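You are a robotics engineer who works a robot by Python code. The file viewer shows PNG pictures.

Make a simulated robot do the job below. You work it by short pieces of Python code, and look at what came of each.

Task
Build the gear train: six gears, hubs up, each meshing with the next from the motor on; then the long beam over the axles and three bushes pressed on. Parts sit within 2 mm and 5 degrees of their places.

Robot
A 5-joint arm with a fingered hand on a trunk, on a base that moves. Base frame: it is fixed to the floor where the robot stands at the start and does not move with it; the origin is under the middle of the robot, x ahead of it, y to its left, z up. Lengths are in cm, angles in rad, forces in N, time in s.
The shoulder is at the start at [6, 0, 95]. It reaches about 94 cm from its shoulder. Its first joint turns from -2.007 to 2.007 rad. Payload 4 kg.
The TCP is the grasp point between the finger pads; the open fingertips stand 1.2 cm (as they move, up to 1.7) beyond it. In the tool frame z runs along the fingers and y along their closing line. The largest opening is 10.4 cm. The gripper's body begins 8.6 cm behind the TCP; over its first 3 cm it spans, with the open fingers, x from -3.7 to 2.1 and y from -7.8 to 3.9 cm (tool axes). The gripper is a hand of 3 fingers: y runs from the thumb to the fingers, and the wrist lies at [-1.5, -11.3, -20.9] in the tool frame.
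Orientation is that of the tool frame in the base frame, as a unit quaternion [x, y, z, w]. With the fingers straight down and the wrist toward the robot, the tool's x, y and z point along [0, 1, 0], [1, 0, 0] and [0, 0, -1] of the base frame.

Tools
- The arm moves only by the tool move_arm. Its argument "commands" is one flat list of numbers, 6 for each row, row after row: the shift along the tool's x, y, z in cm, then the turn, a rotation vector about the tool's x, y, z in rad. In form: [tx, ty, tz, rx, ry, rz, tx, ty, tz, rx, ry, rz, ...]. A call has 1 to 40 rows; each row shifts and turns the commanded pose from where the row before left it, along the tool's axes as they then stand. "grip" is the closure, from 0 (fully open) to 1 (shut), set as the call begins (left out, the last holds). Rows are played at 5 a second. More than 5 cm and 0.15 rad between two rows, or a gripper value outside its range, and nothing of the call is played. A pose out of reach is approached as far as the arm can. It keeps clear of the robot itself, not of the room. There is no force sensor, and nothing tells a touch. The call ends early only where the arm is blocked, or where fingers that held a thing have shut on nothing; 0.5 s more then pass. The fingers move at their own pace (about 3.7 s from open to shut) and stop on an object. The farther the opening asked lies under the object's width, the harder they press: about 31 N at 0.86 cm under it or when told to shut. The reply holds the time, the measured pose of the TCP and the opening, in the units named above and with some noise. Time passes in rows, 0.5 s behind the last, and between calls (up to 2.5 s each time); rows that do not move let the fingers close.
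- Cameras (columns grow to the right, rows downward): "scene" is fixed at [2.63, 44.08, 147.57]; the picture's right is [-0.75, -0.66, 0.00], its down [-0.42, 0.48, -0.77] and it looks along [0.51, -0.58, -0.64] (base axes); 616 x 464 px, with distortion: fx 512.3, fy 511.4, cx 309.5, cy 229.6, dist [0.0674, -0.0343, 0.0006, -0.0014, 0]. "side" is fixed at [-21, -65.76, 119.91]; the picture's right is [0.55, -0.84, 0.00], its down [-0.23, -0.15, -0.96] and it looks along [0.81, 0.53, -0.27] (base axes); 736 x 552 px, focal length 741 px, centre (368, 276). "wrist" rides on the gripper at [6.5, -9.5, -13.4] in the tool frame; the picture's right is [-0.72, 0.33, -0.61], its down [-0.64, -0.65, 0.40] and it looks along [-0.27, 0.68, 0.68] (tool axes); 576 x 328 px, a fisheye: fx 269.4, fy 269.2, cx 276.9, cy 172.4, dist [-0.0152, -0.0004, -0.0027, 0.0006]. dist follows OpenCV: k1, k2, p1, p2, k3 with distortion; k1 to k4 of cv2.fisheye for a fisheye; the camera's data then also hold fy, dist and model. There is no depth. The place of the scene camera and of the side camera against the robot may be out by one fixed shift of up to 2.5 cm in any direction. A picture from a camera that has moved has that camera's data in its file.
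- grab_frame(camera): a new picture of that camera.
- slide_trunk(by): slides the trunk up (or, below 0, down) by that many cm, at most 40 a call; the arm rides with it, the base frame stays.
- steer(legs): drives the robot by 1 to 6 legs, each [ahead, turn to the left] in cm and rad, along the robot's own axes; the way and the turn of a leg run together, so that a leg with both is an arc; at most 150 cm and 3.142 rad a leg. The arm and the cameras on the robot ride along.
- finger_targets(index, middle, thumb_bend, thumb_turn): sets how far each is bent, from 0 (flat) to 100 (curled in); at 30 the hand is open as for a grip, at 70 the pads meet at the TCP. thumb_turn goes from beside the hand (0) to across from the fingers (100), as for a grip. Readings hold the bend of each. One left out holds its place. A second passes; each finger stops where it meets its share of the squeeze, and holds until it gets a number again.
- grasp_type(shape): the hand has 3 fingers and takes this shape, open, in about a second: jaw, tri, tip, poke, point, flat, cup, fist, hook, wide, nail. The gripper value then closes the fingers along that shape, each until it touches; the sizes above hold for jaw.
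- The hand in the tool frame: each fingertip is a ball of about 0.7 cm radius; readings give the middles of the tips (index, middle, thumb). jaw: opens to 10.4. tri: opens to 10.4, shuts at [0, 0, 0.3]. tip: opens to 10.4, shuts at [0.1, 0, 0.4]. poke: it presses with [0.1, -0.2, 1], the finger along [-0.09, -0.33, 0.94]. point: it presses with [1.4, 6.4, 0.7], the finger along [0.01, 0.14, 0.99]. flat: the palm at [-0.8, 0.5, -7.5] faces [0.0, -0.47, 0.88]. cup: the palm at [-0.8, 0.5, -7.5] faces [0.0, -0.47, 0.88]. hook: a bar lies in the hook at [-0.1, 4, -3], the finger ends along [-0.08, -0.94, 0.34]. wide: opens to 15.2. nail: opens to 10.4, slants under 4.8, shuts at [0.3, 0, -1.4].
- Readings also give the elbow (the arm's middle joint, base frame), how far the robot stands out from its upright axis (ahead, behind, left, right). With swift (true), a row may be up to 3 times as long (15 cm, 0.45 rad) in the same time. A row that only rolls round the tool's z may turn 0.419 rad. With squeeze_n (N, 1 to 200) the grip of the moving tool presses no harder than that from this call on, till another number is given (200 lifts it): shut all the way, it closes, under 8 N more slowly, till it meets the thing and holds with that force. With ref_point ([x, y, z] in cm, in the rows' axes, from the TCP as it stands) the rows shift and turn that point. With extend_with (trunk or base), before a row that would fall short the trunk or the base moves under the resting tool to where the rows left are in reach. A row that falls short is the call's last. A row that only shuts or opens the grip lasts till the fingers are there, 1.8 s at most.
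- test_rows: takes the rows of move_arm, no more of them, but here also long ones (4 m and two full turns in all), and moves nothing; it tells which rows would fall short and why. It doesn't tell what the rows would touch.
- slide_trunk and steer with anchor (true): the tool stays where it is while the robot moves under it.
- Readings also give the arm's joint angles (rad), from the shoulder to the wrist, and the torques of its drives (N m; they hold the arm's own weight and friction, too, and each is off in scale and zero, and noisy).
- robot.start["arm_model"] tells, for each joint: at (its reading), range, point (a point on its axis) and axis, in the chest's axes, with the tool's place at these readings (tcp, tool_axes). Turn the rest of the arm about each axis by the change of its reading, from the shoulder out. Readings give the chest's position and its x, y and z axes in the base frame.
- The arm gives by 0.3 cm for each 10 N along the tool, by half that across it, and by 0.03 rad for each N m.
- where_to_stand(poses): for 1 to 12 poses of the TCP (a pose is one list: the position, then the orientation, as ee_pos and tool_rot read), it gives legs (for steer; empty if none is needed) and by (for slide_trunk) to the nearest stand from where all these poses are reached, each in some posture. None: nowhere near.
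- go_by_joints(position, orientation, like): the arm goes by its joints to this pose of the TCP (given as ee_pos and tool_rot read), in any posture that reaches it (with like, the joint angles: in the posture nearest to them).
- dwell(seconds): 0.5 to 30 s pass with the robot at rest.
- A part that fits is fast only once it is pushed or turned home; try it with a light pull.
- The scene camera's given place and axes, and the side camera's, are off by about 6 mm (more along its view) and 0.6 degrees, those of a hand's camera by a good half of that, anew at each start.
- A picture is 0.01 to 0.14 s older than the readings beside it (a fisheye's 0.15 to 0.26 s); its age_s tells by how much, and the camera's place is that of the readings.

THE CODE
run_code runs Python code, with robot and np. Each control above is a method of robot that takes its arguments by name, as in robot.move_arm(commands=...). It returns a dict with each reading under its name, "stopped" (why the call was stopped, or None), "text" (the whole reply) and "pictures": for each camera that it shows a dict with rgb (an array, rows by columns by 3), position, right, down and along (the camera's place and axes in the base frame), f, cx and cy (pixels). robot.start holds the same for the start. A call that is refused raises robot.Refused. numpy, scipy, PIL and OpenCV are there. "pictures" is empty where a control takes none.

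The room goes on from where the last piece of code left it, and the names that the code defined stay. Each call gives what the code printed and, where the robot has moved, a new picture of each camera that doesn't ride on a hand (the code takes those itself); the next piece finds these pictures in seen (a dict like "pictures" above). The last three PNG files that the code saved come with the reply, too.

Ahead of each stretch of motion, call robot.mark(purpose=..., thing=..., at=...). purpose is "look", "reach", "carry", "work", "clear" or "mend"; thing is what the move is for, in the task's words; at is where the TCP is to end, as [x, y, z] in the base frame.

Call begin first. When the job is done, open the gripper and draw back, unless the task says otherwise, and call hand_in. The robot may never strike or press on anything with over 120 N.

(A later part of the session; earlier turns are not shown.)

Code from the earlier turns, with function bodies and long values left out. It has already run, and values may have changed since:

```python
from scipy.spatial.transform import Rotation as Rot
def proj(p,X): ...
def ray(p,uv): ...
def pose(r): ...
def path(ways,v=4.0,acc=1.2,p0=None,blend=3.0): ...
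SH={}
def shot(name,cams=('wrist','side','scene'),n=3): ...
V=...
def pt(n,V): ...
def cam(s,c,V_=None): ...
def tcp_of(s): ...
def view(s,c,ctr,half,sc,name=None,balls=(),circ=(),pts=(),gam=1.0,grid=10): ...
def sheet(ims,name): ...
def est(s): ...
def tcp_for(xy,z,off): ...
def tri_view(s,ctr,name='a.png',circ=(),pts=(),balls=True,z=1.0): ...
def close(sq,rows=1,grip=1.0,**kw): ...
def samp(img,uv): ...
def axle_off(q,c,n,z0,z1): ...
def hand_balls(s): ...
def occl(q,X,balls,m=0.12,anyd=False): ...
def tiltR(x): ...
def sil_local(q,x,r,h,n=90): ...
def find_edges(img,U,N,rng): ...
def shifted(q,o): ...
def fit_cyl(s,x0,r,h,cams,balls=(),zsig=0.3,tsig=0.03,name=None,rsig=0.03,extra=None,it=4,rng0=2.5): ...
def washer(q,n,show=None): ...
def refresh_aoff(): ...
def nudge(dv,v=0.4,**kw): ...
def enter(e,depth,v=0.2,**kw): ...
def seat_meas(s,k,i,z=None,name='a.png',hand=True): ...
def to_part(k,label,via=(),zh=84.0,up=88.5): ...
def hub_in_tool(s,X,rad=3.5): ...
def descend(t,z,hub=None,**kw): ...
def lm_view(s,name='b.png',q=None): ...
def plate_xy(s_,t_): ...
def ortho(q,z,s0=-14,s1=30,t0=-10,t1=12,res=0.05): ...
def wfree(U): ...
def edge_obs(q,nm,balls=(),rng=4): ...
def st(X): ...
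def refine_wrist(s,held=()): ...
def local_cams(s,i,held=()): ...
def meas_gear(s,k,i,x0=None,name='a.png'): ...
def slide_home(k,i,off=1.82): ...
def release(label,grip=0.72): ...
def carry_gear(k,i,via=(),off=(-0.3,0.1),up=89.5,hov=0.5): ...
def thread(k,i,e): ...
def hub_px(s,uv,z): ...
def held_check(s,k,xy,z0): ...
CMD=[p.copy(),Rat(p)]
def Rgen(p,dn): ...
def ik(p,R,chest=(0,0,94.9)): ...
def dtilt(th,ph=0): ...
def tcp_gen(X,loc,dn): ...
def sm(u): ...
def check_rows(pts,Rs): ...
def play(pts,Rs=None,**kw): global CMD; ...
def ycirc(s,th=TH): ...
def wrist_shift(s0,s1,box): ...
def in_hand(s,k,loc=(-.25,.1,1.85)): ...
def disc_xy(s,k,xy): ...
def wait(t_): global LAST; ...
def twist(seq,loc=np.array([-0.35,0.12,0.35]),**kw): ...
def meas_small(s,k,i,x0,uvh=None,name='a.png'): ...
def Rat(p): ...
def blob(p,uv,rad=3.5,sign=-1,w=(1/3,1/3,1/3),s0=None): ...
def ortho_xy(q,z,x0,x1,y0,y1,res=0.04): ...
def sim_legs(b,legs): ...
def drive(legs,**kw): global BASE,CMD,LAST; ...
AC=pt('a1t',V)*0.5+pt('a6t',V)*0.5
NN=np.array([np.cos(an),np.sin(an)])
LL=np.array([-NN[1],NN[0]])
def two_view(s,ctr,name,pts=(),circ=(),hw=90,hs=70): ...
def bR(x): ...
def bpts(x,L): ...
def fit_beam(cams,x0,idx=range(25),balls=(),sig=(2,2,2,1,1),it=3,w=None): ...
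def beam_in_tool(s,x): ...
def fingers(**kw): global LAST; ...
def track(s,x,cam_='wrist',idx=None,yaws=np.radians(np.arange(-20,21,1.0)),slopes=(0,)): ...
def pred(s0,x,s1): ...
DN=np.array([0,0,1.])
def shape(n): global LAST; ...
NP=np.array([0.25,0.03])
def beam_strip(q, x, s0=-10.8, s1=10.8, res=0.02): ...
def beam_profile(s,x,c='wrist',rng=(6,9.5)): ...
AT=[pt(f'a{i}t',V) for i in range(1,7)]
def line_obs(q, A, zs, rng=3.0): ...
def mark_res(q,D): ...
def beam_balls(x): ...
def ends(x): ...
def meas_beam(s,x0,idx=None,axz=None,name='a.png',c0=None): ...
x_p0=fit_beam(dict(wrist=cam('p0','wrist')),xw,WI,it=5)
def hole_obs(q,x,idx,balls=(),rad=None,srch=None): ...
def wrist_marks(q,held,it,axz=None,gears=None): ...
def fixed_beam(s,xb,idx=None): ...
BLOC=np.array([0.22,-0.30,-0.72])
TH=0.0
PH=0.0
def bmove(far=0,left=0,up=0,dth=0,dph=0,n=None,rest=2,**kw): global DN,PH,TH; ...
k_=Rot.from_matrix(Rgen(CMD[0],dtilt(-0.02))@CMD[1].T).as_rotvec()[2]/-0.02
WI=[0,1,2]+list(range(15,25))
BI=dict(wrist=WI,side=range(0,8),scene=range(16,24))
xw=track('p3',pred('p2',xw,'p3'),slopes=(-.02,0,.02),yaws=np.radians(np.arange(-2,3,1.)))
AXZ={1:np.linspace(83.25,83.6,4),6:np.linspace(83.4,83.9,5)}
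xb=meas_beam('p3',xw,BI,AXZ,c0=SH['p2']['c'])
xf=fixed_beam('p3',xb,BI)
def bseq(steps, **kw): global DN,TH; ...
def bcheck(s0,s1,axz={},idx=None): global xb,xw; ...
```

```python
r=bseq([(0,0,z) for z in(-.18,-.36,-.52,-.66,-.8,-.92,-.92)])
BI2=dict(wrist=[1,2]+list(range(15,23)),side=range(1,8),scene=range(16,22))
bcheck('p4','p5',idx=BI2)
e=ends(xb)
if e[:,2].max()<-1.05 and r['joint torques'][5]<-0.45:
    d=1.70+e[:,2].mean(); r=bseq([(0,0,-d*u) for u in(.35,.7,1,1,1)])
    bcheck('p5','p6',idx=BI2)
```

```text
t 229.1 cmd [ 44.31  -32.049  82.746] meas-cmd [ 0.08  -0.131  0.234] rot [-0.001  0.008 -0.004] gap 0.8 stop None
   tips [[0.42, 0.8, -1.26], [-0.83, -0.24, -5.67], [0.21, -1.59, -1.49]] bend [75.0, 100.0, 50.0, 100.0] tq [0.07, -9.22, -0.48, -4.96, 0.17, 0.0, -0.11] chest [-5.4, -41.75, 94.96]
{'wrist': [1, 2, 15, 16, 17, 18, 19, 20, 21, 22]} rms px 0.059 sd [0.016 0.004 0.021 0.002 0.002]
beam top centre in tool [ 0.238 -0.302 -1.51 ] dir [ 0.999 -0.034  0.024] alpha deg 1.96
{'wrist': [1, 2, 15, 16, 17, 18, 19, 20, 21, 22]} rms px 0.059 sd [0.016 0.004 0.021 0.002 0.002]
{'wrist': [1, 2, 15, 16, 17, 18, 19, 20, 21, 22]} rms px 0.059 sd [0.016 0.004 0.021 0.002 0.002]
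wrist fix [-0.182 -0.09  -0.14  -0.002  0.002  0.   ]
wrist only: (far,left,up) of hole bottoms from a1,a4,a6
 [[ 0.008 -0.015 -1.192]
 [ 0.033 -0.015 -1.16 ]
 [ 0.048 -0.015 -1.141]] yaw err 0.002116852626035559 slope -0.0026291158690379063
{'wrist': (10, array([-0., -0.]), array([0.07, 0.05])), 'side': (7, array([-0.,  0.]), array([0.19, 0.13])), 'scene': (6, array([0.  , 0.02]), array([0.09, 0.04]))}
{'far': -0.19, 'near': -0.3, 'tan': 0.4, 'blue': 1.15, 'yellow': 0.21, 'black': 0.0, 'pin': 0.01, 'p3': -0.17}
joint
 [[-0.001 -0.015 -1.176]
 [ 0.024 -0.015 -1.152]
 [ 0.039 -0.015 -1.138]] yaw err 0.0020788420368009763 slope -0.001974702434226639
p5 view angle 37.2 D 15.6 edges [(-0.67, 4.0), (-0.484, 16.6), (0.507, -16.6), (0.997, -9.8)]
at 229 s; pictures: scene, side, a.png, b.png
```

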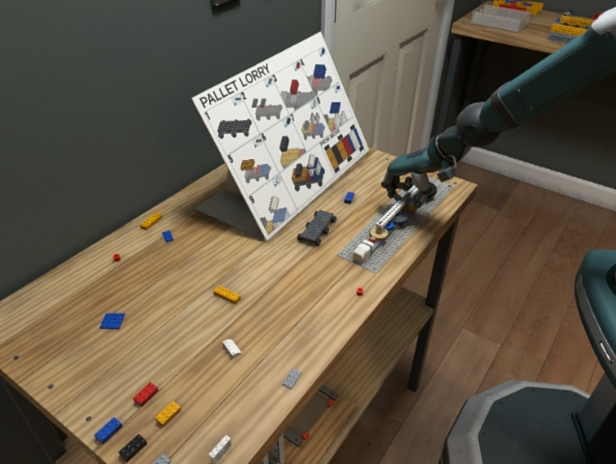

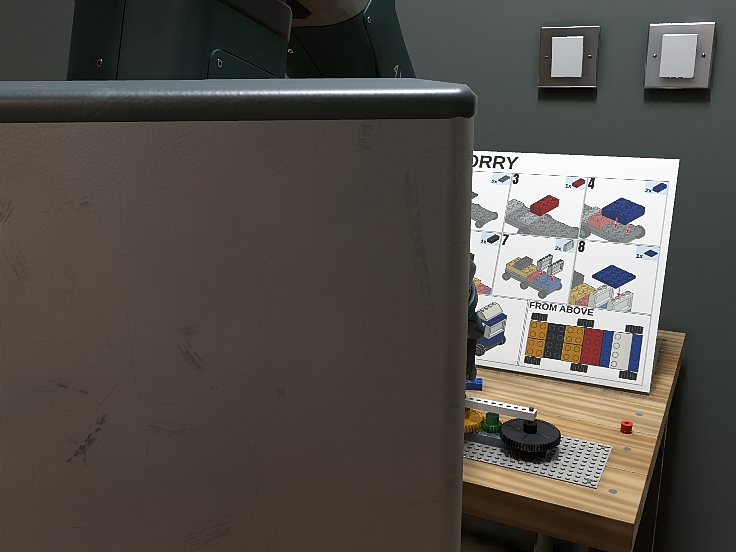

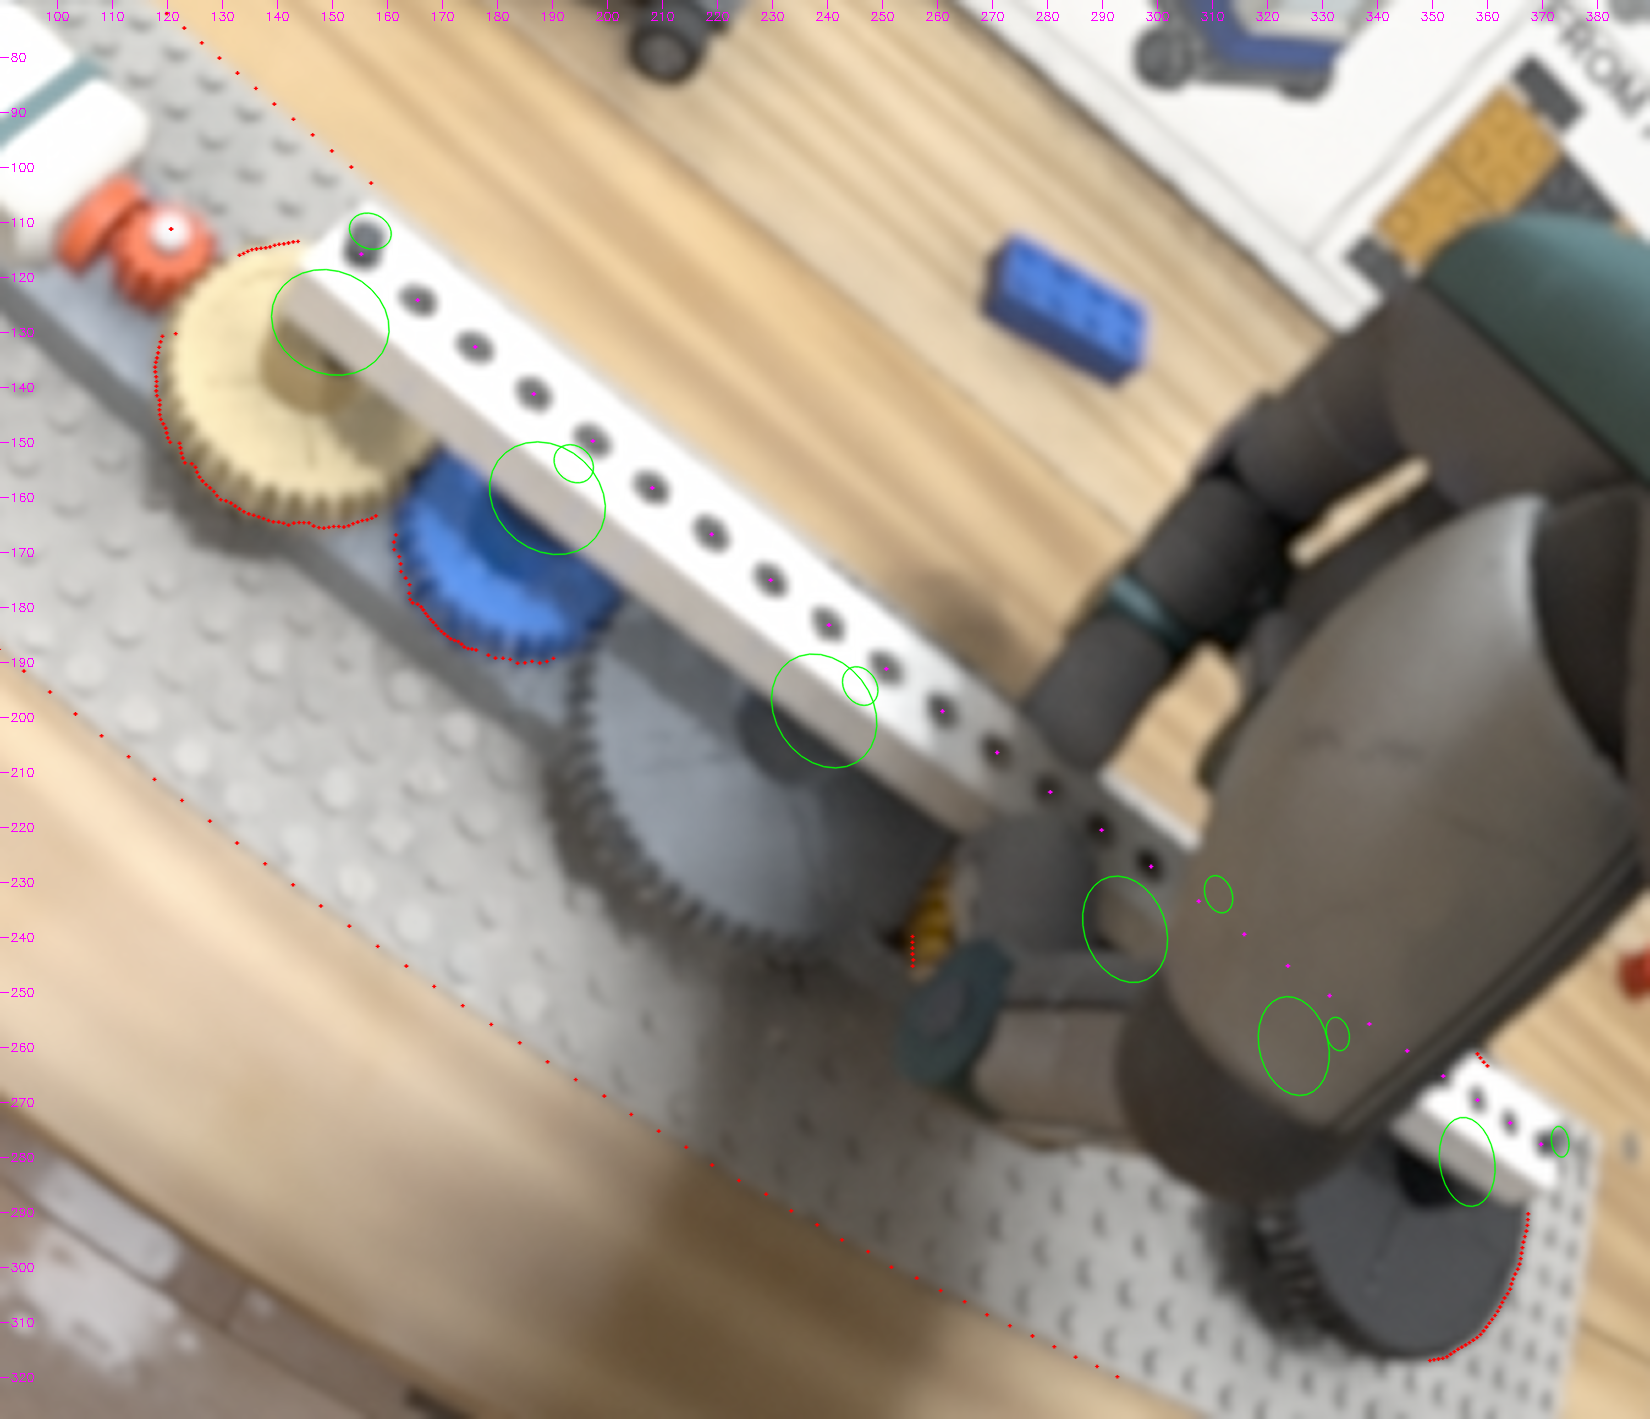

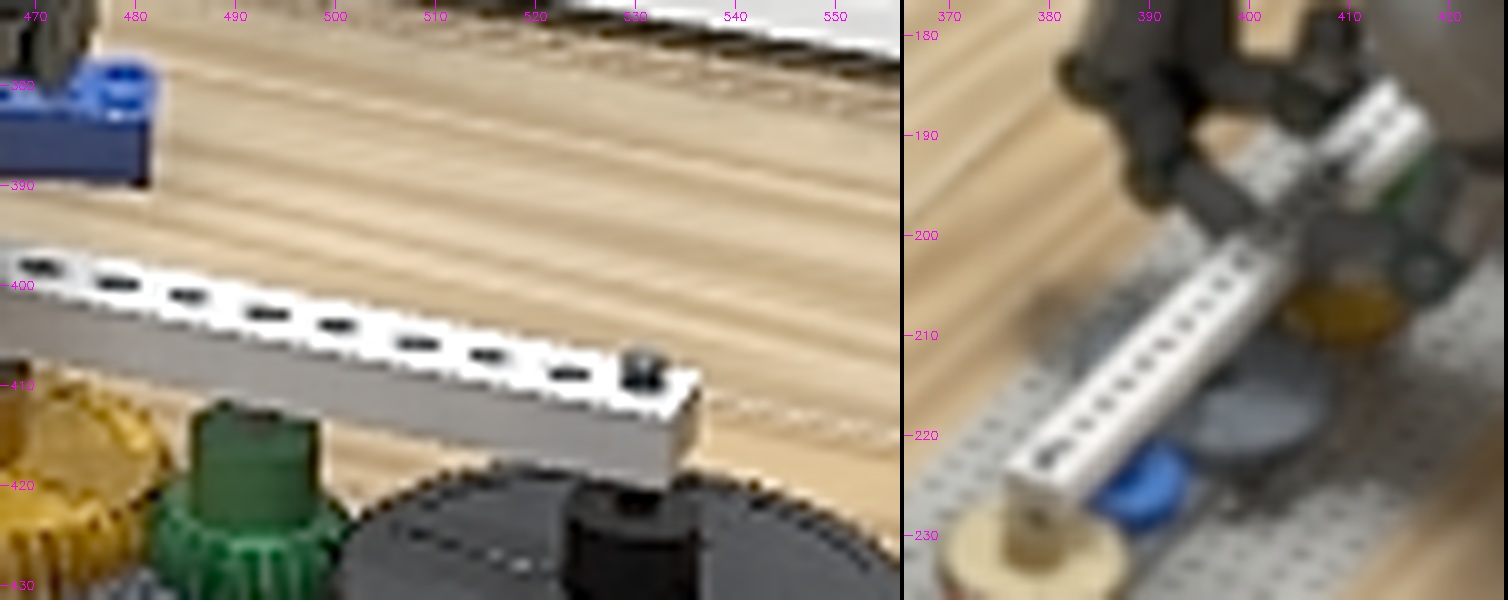

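```python
r=bseq([(.04,.03,z) for z in(-.18,-.36,-.5,-.6,-.6,-.6)])
bcheck('p5','p6',idx=BI2)
```

```text
t 230.4 cmd [ 44.347 -32.015  82.146] meas-cmd [ 0.033 -0.125  0.254] rot [-0.001  0.005 -0.006] gap 0.81 stop None
   tips [[0.42, 0.8, -1.26], [-0.83, -0.24, -5.67], [0.21, -1.59, -1.49]] bend [75.0, 100.0, 50.0, 100.0] tq [-1.07, -9.02, -0.55, -5.2, 0.19, -0.21, 0.01] chest [-5.43, -41.77, 94.96]
{'wrist': [1, 2, 15, 16, 17, 18, 19, 20, 21, 22]} rms px 0.524 sd [0.017 0.005 0.023 0.002 0.003]
beam top centre in tool [ 0.236 -0.31  -1.578] dir [ 0.999 -0.033  0.024] alpha deg 1.88
{'wrist': [1, 2, 15, 16, 17, 18, 19, 20, 21, 22]} rms px 0.524 sd [0.017 0.005 0.023 0.002 0.003]
{'wrist': [1, 2, 15, 16, 17, 18, 19, 20, 21, 22]} rms px 0.524 sd [0.017 0.005 0.023 0.002 0.003]
wrist fix [-0.097 -0.006  0.054 -0.002  0.001 -0.   ]
wrist only: (far,left,up) of hole bottoms from a1,a4,a6
 [[ 0.029 -0.003 -1.705]
 [ 0.032 -0.003 -1.671]
 [ 0.034 -0.003 -1.651]] yaw err 0.00028717257845567445 slope -0.0028097681026624448
{'wrist': (10, array([-0.3,  0. ]), array([0.67, 0.06])), 'side': (7, array([0.01, 0.  ]), array([0.16, 0.09])), 'scene': (5, array([-0.03,  0.02]), array([0.09, 0.07]))}
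{'far': -0.16, 'near': -0.42, 'tan': 0.34, 'blue': 1.14, 'yellow': 0.36, 'black': -0.26, 'pin': 0.03, 'p3': -0.13}
joint
 [[-0.003 -0.01  -1.659]
 [ 0.012 -0.01  -1.641]
 [ 0.02  -0.01  -1.631]] yaw err 0.0012099001621259653 slope -0.0014901710471354726
p6 view angle 37.3 D 15.6 edges [(-0.883, 4.9), (-0.695, -4.3), (-0.496, 19.4), (0.513, -17.9), (0.989, -9.3)]
at 230 s; pictures: scene, side, a.png, b.png
```

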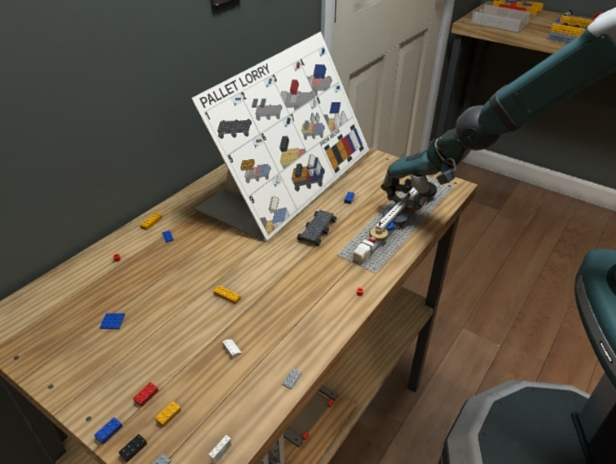

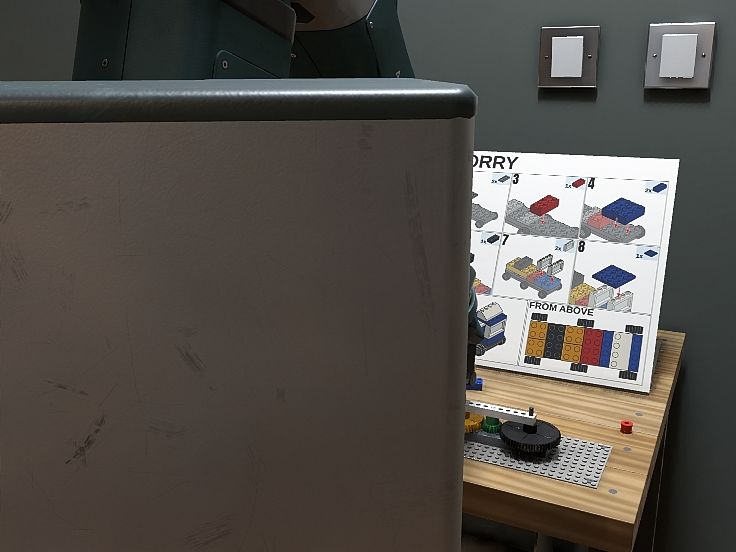

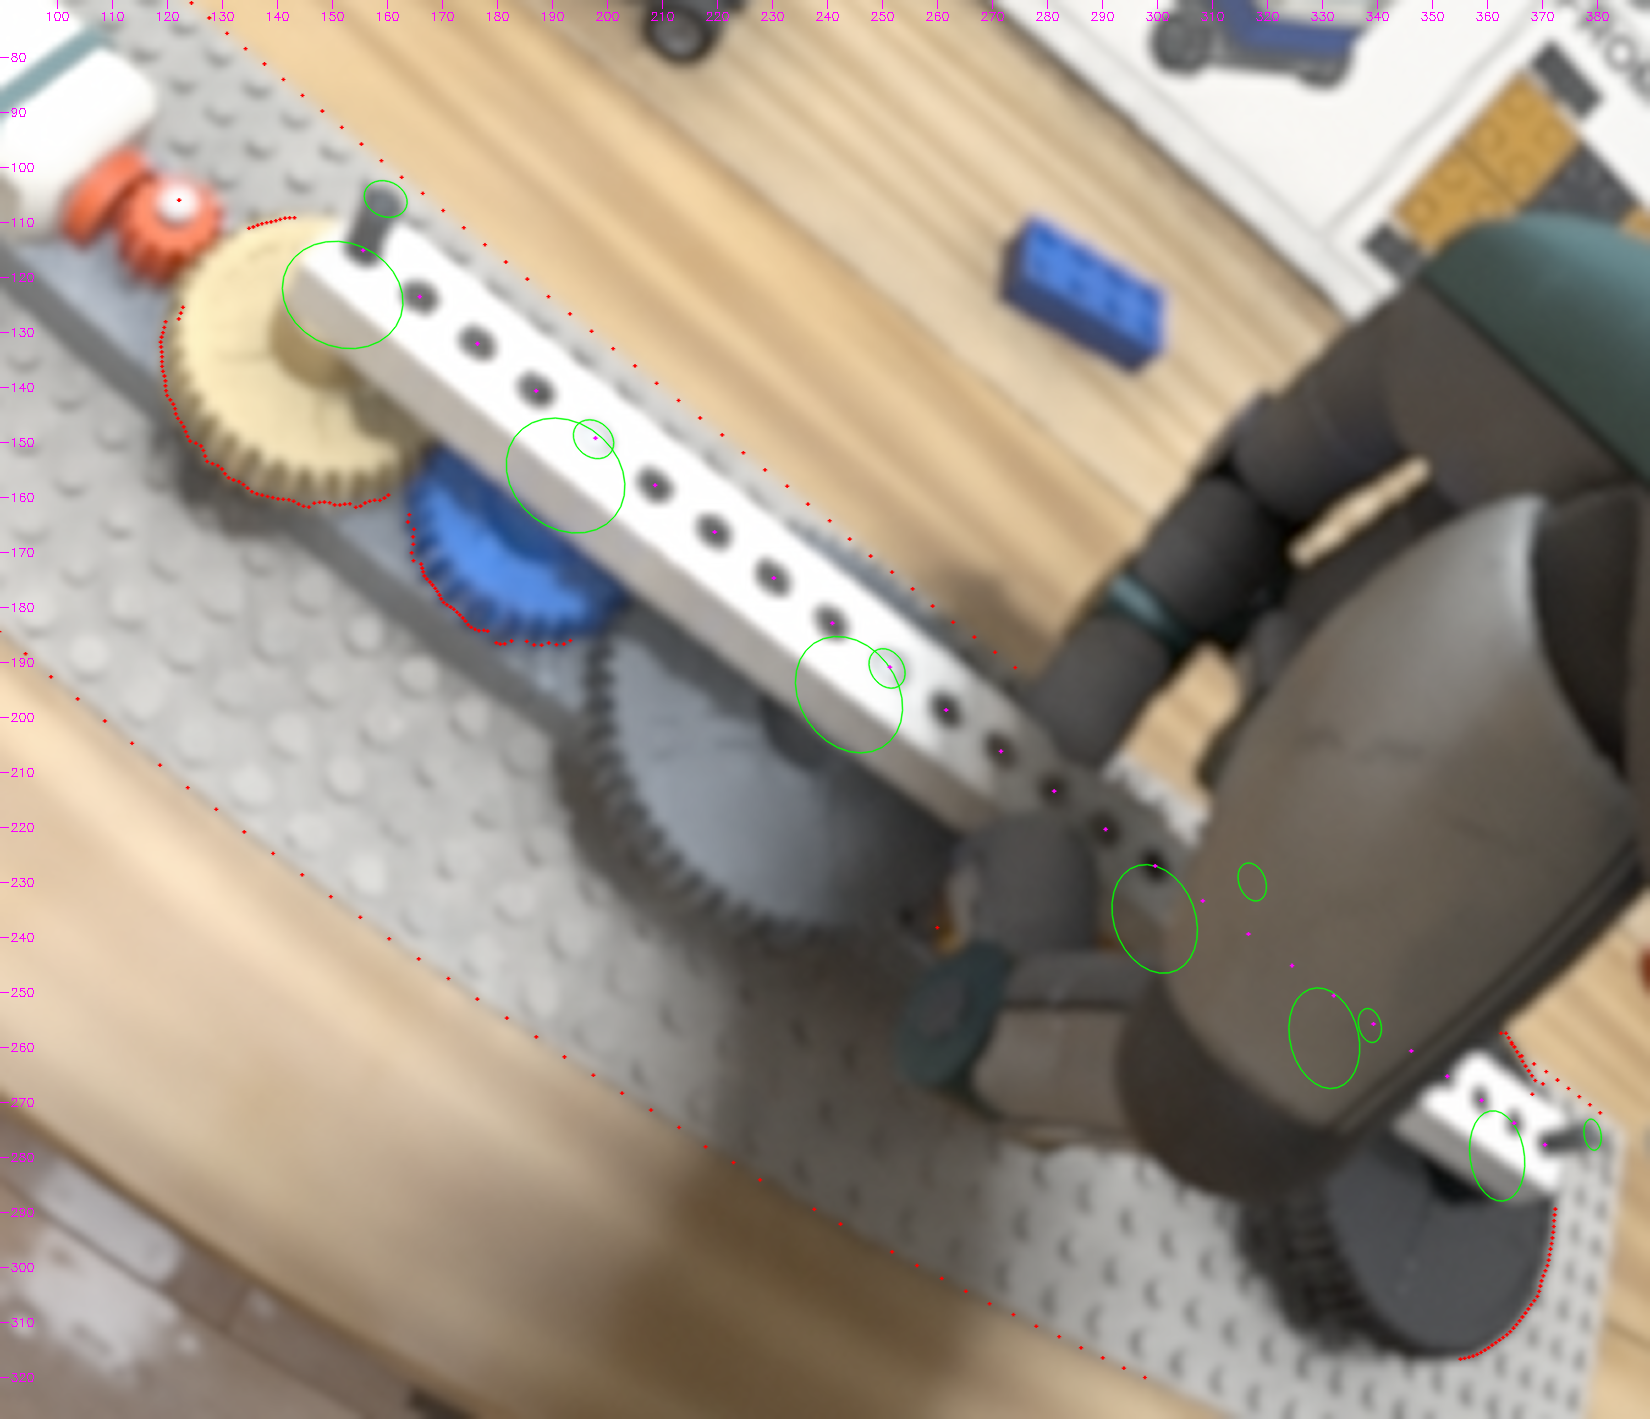

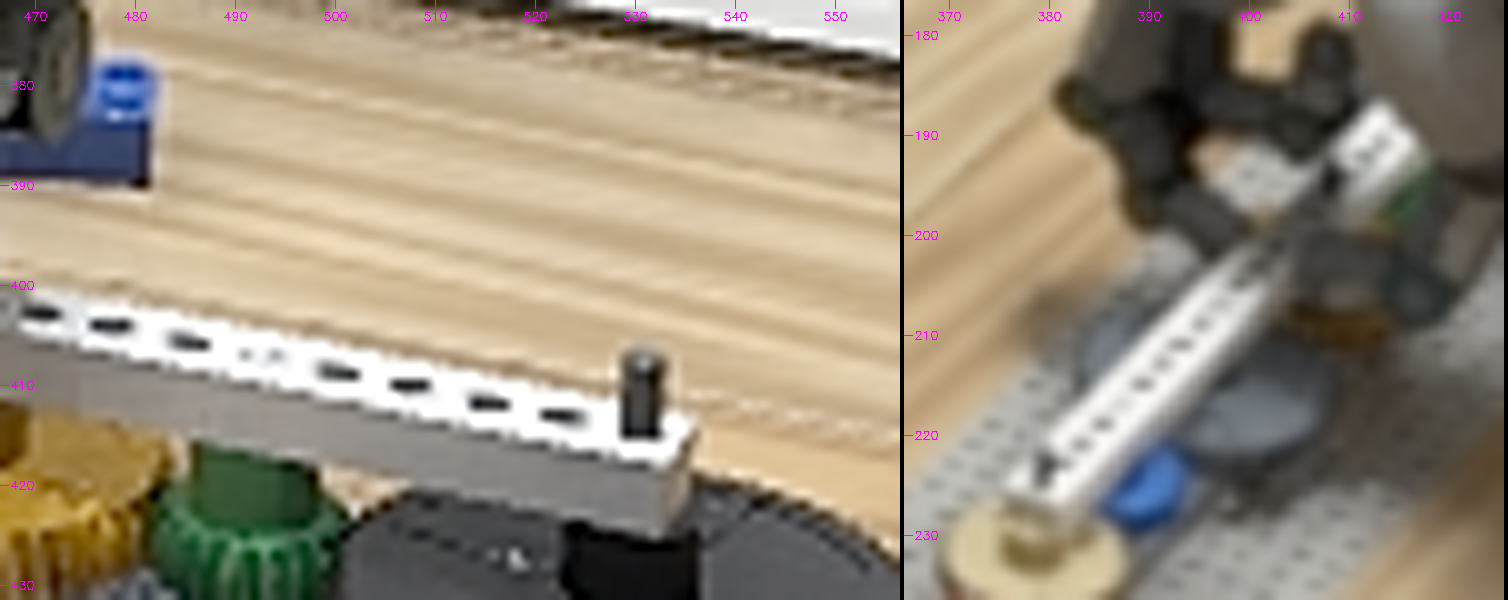

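```python
XBEAM=xb.copy(); p=CMD[0].copy()
robot.mark(purpose='clear',thing='long beam',at=[p[0],p[1],85.0])
pts=[p+[0,0,z] for z in(0.03,0.08,0.14,0.3,0.8,1.6,2.8)]
r=play(pts,grip=0.75,squeeze_n=5)
X=pt('bushR',V); DN=np.array([0,0,1.]); g=tcp_for(X,81.3,NP+[-0.08,0.1])
robot.mark(purpose='reach',thing='bush',at=[g[0],g[1],79.1])
pts=path([[45.5,-33.5,87.0],g+[-1.5,2.5,4.5],g],2.8,0.7,blend=2.5); pts+=[pts[-1]]*2
Rs=[Rgen(p_,dtilt(TH*max(0,1-(j+1)/5))) for j,p_ in enumerate(pts)]; TH=0.0
r=play(pts,Rs)
shot('bR0',n=4)
def bushc(X,z0): return [(np.r_[X[:2],z0],.64),(np.r_[X[:2],z0+1.0],.64),(np.r_[X[:2],z0+1.0],.24)]
tri_view('bR0',X,'a.png',circ=bushc(X,80.03),z=1.0)
view('bR0','wrist',X-[0,0,.5],18,24,'b.png',gam=0.7,grid=5)
view('bR0','scene',AC-[0,0,2],45,10,'c.png',gam=0.7);
```

```text
t 232.9 cmd [ 44.347 -32.015  84.946] meas-cmd [ 0.153 -0.135  0.104] rot [-0.001  0.008 -0.006] gap 2.59 stop None
   tips [[0.14, 1.92, -1.28], [-0.88, -0.36, -4.74], [0.24, -2.08, -1.51]] bend [71.0, 93.0, 50.0, 100.0] tq [-1.08, -9.25, -0.48, -7.19, 0.21, -0.6, 0.02] chest [-5.41, -41.77, 94.96]
t 235.9 cmd [ 54.413 -48.938  81.3  ] meas-cmd [-0.003 -0.132  0.06 ] rot [0.001 0.011 0.   ] gap 2.59 stop None
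   tips [[0.14, 1.92, -1.28], [-0.88, -0.36, -4.74], [0.24, -2.08, -1.51]] bend [71.0, 93.0, 50.0, 100.0] tq [-1.15, -14.46, -0.44, -6.84, 0.21, -0.65, 0.02] chest [-5.41, -41.77, 94.96]
at 236 s; pictures: scene, side, a.png, b.png, c.png
```

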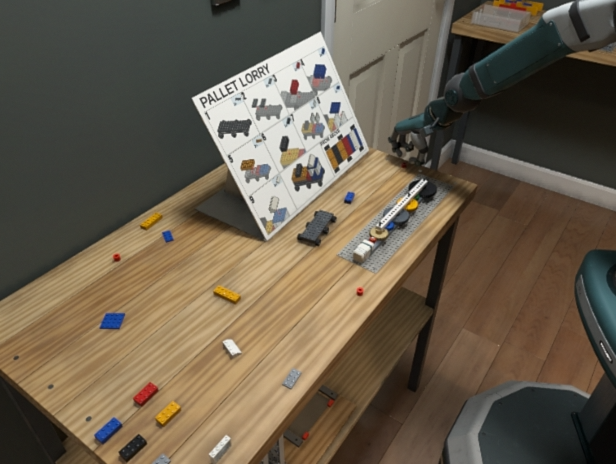

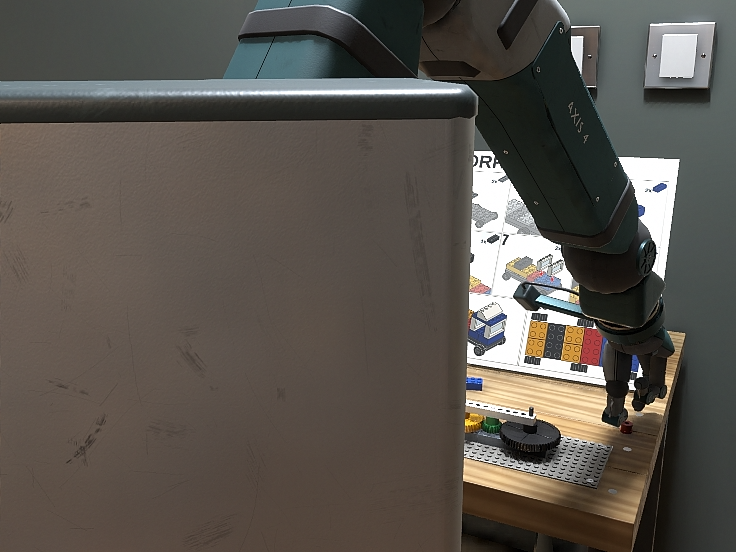

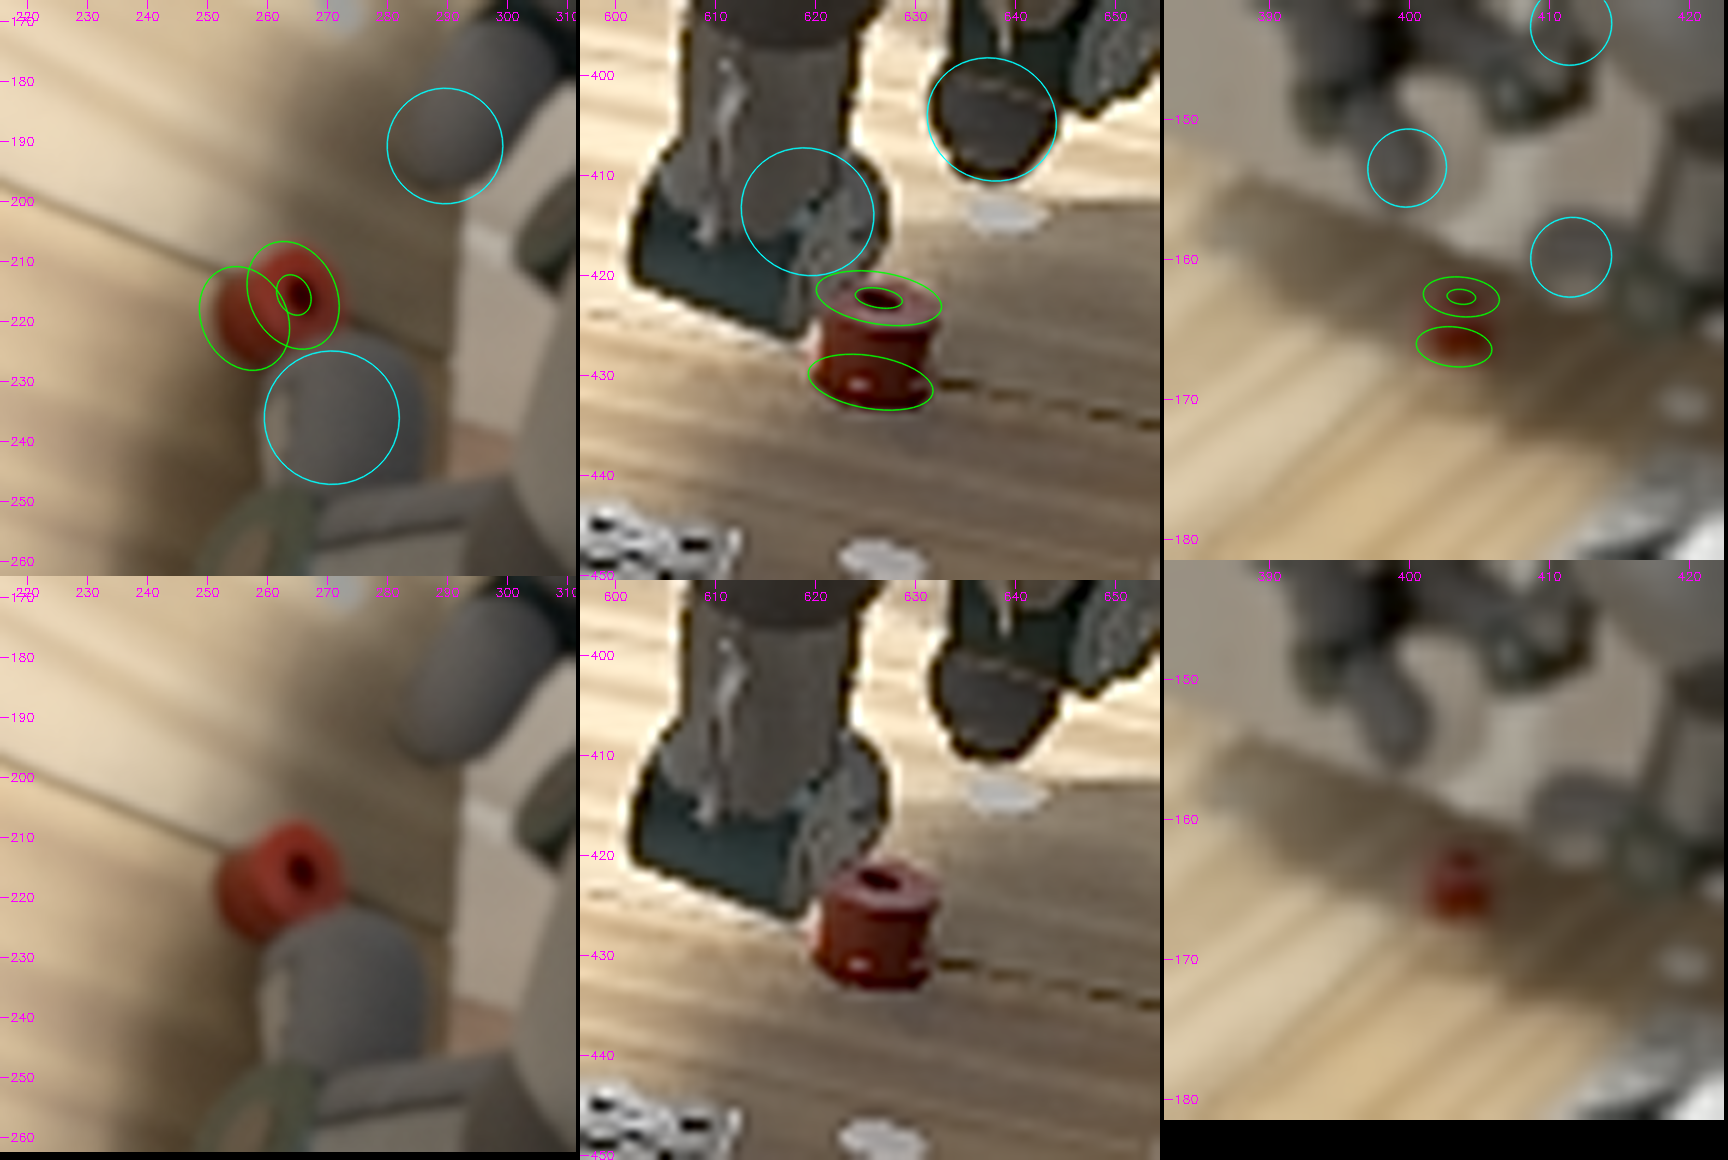

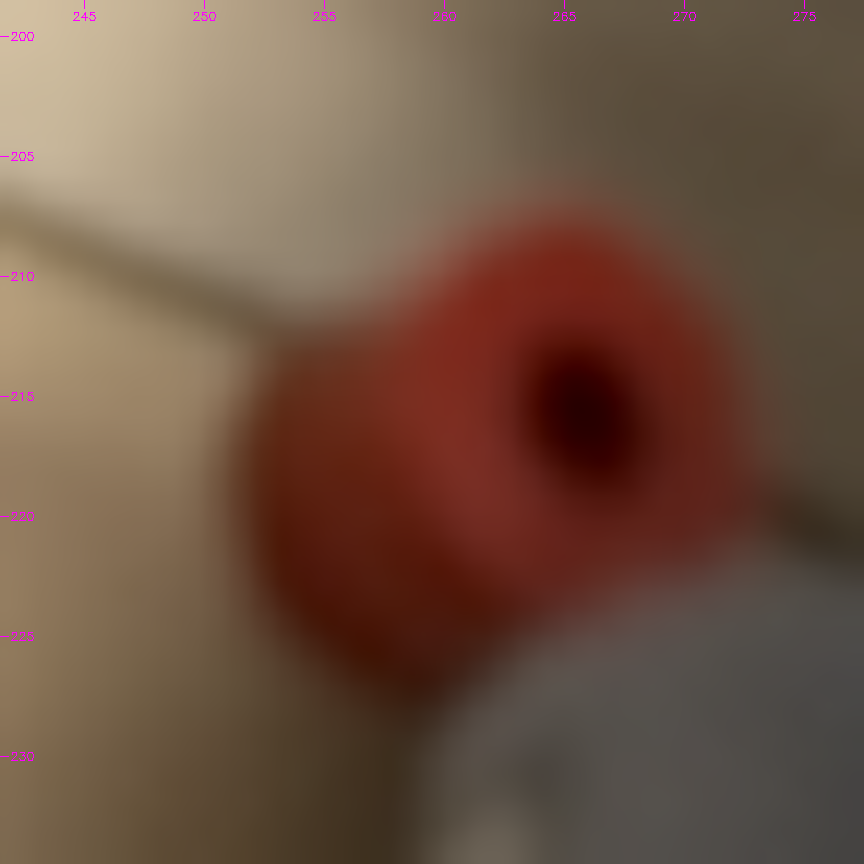

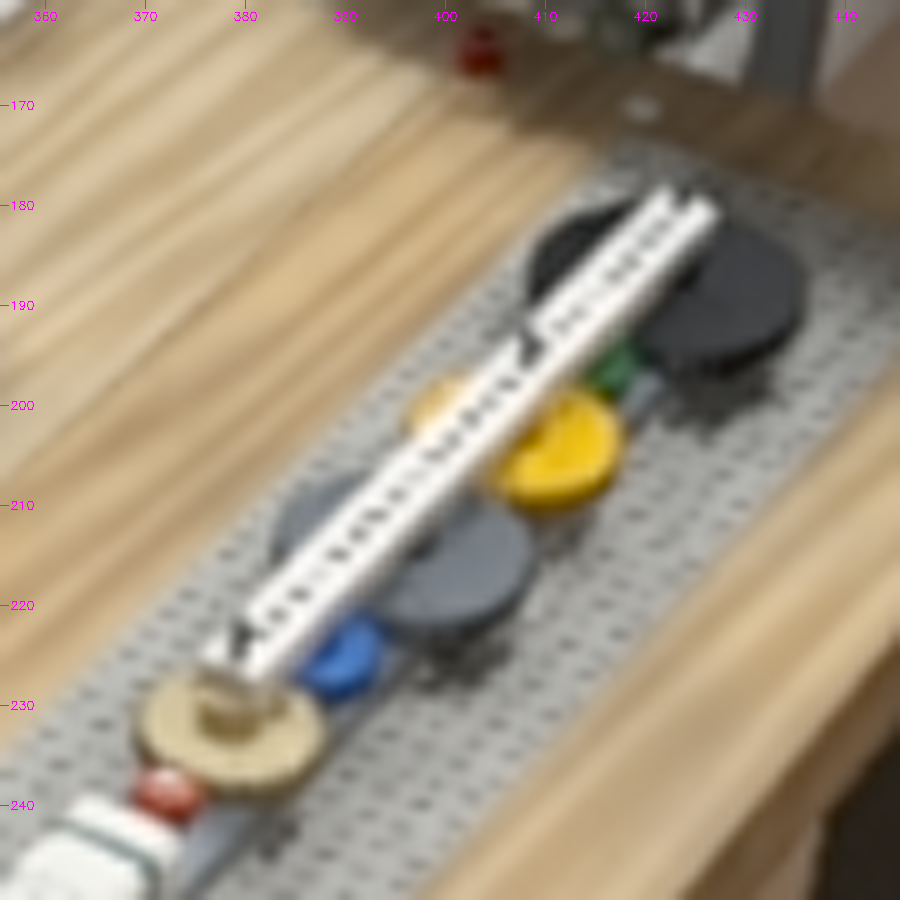

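```python
NPB=np.array([0.27,-0.08])
def bush_in_tool(s,X,zt=81.0):
    q=cam(s,'wrist'); uv=blob(q,proj(q,X)[0],4,w=(1,0,0)); p,R=tcp_of(s); zc=(p[2]+pose(SH[s]['r'])[0][2])/2
    o,dd=ray(q,uv); o=R.T@(o-p); dd=R.T@dd; t=o+dd*((zc-zt)-o[2])/dd[2]; print('bush top in tool',t,'px',uv,'zc',zc); return t
t=bush_in_tool('bR0',X); p_,R_=est('bR0'); print('by readings',R_.T@(X-p_))
if np.linalg.norm(t[:2]-NPB)<0.4:
    dv=CMD[1]@np.r_[t[:2]-NPB,0]; g=CMD[0]+dv; g[2]=79.17
    pts=path([g+[0,0,1.3],g],0.6,0.25,blend=0.3); r=play(pts+[pts[-1]]*2)
    shot('bR1',n=4); t1=bush_in_tool('bR1',X); p_,R_=est('bR1'); print('by readings',R_.T@(X-p_))
    tri_view('bR1',X,'a.png',circ=bushc(X,80.03),z=1.2)
```

```text
bush top in tool [0.218 0.193 0.342] px [266.161 216.119] zc 81.34165435420934
by readings [0.334 0.104 0.311]
t 237.7 cmd [ 54.668 -49.048  79.17 ] meas-cmd [ 0.122 -0.092  0.2  ] rot [-0.     0.01   0.001] gap 2.64 stop None
   tips [[0.19, 2.03, -1.37], [-0.88, -0.36, -4.74], [0.24, -2.08, -1.51]] bend [71.0, 93.0, 50.0, 100.0] tq [-1.1, -14.16, -0.51, -5.63, 0.2, -0.26, -0.01] chest [-5.42, -41.77, 94.96]
bush top in tool [ 0.203 -0.068 -1.656] px [283.487 210.349] zc 79.34356925643522
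by readings [ 0.345 -0.186 -1.684]
at 238 s; pictures: scene, side, a.png
```

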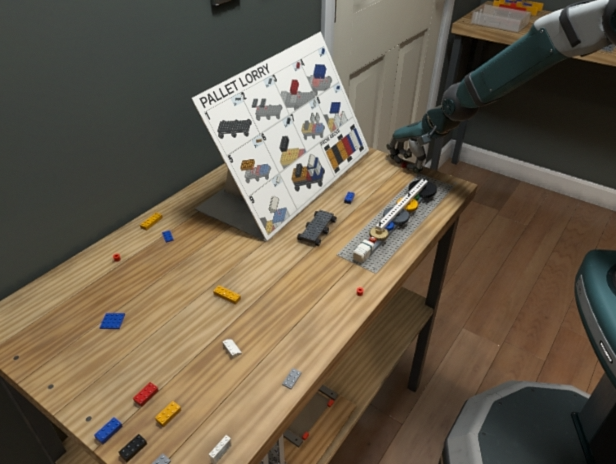

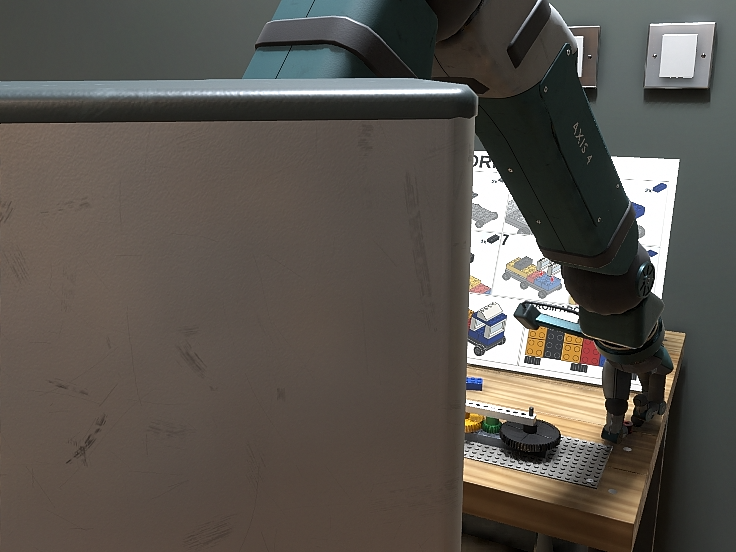

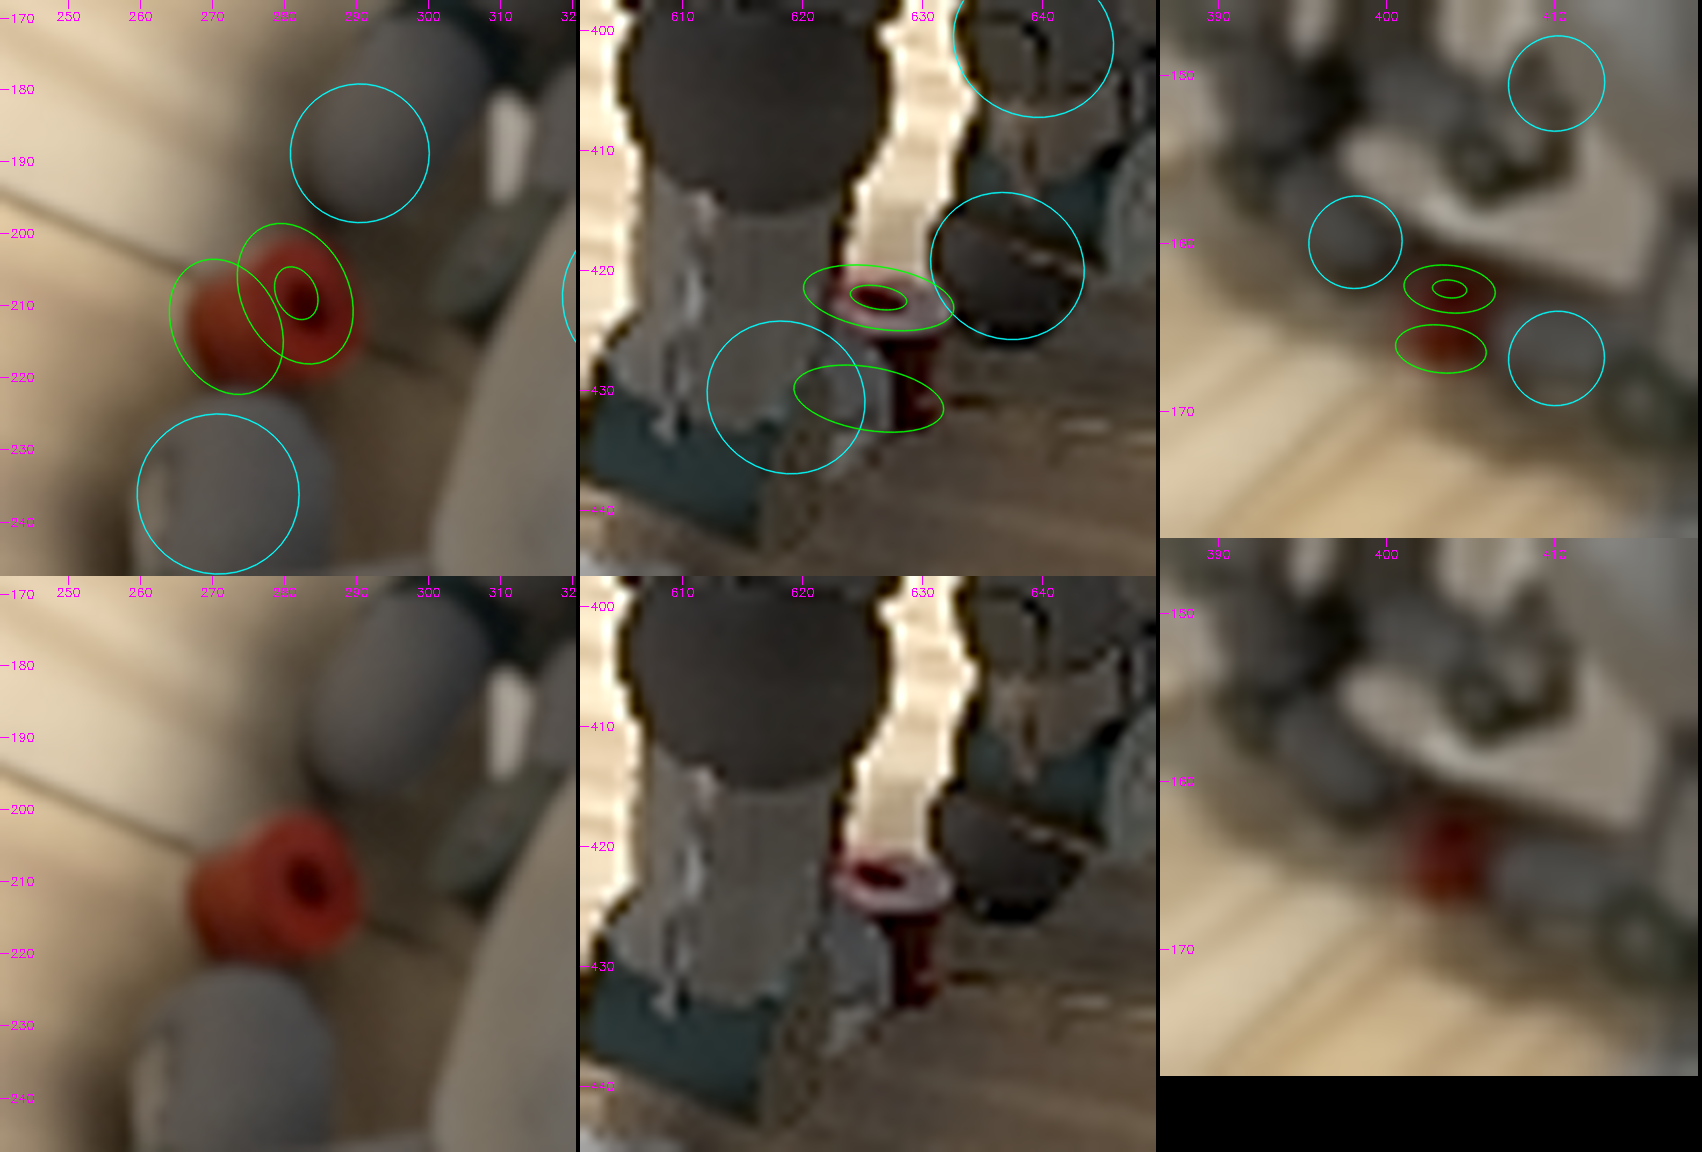

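```python
r=close(5,3); shot('bR2',n=3)
tri_view('bR2',X,'a.png',balls=False,z=1.2)
if 0.5<r['finger_gap']<1.5:
    A=pt('a6t',V); robot.mark(purpose='carry',thing='bush',at=[A[0],A[1],83.3])
    p=CMD[0].copy(); r=play([p+[0,0,z] for z in(0.3,0.7,1.1,1.3,1.3,1.3)])
    shot('bR3',n=4); tri_view('bR3',X+[0,0,1],'b.png',balls=False,z=1.2)
```

```text
t 240.0 cmd [ 54.668 -49.048  79.17 ] meas-cmd [ 0.102 -0.112  0.22 ] rot [ 0.001  0.011 -0.002] gap 0.66 stop None
   tips [[0.43, 0.66, -1.3], [-0.86, -0.26, -5.52], [0.21, -1.62, -1.49]] bend [75.0, 98.0, 50.0, 100.0] tq [-1.56, -14.06, -0.54, -5.75, 0.19, -0.26, 0.03] chest [-5.43, -41.78, 94.96]
t 241.4 cmd [ 54.668 -49.048  80.47 ] meas-cmd [-0.008 -0.002  0.13 ] rot [0.001 0.011 0.001] gap 0.61 stop None
   tips [[0.47, 0.59, -1.31], [-0.89, -0.32, -5.67], [0.21, -1.62, -1.49]] bend [75.0, 100.0, 50.0, 100.0] tq [-1.0, -14.76, -0.52, -6.9, 0.19, -0.57, 0.02] chest [-5.41, -41.77, 94.96]
at 241 s; pictures: scene, side, a.png, b.png
```

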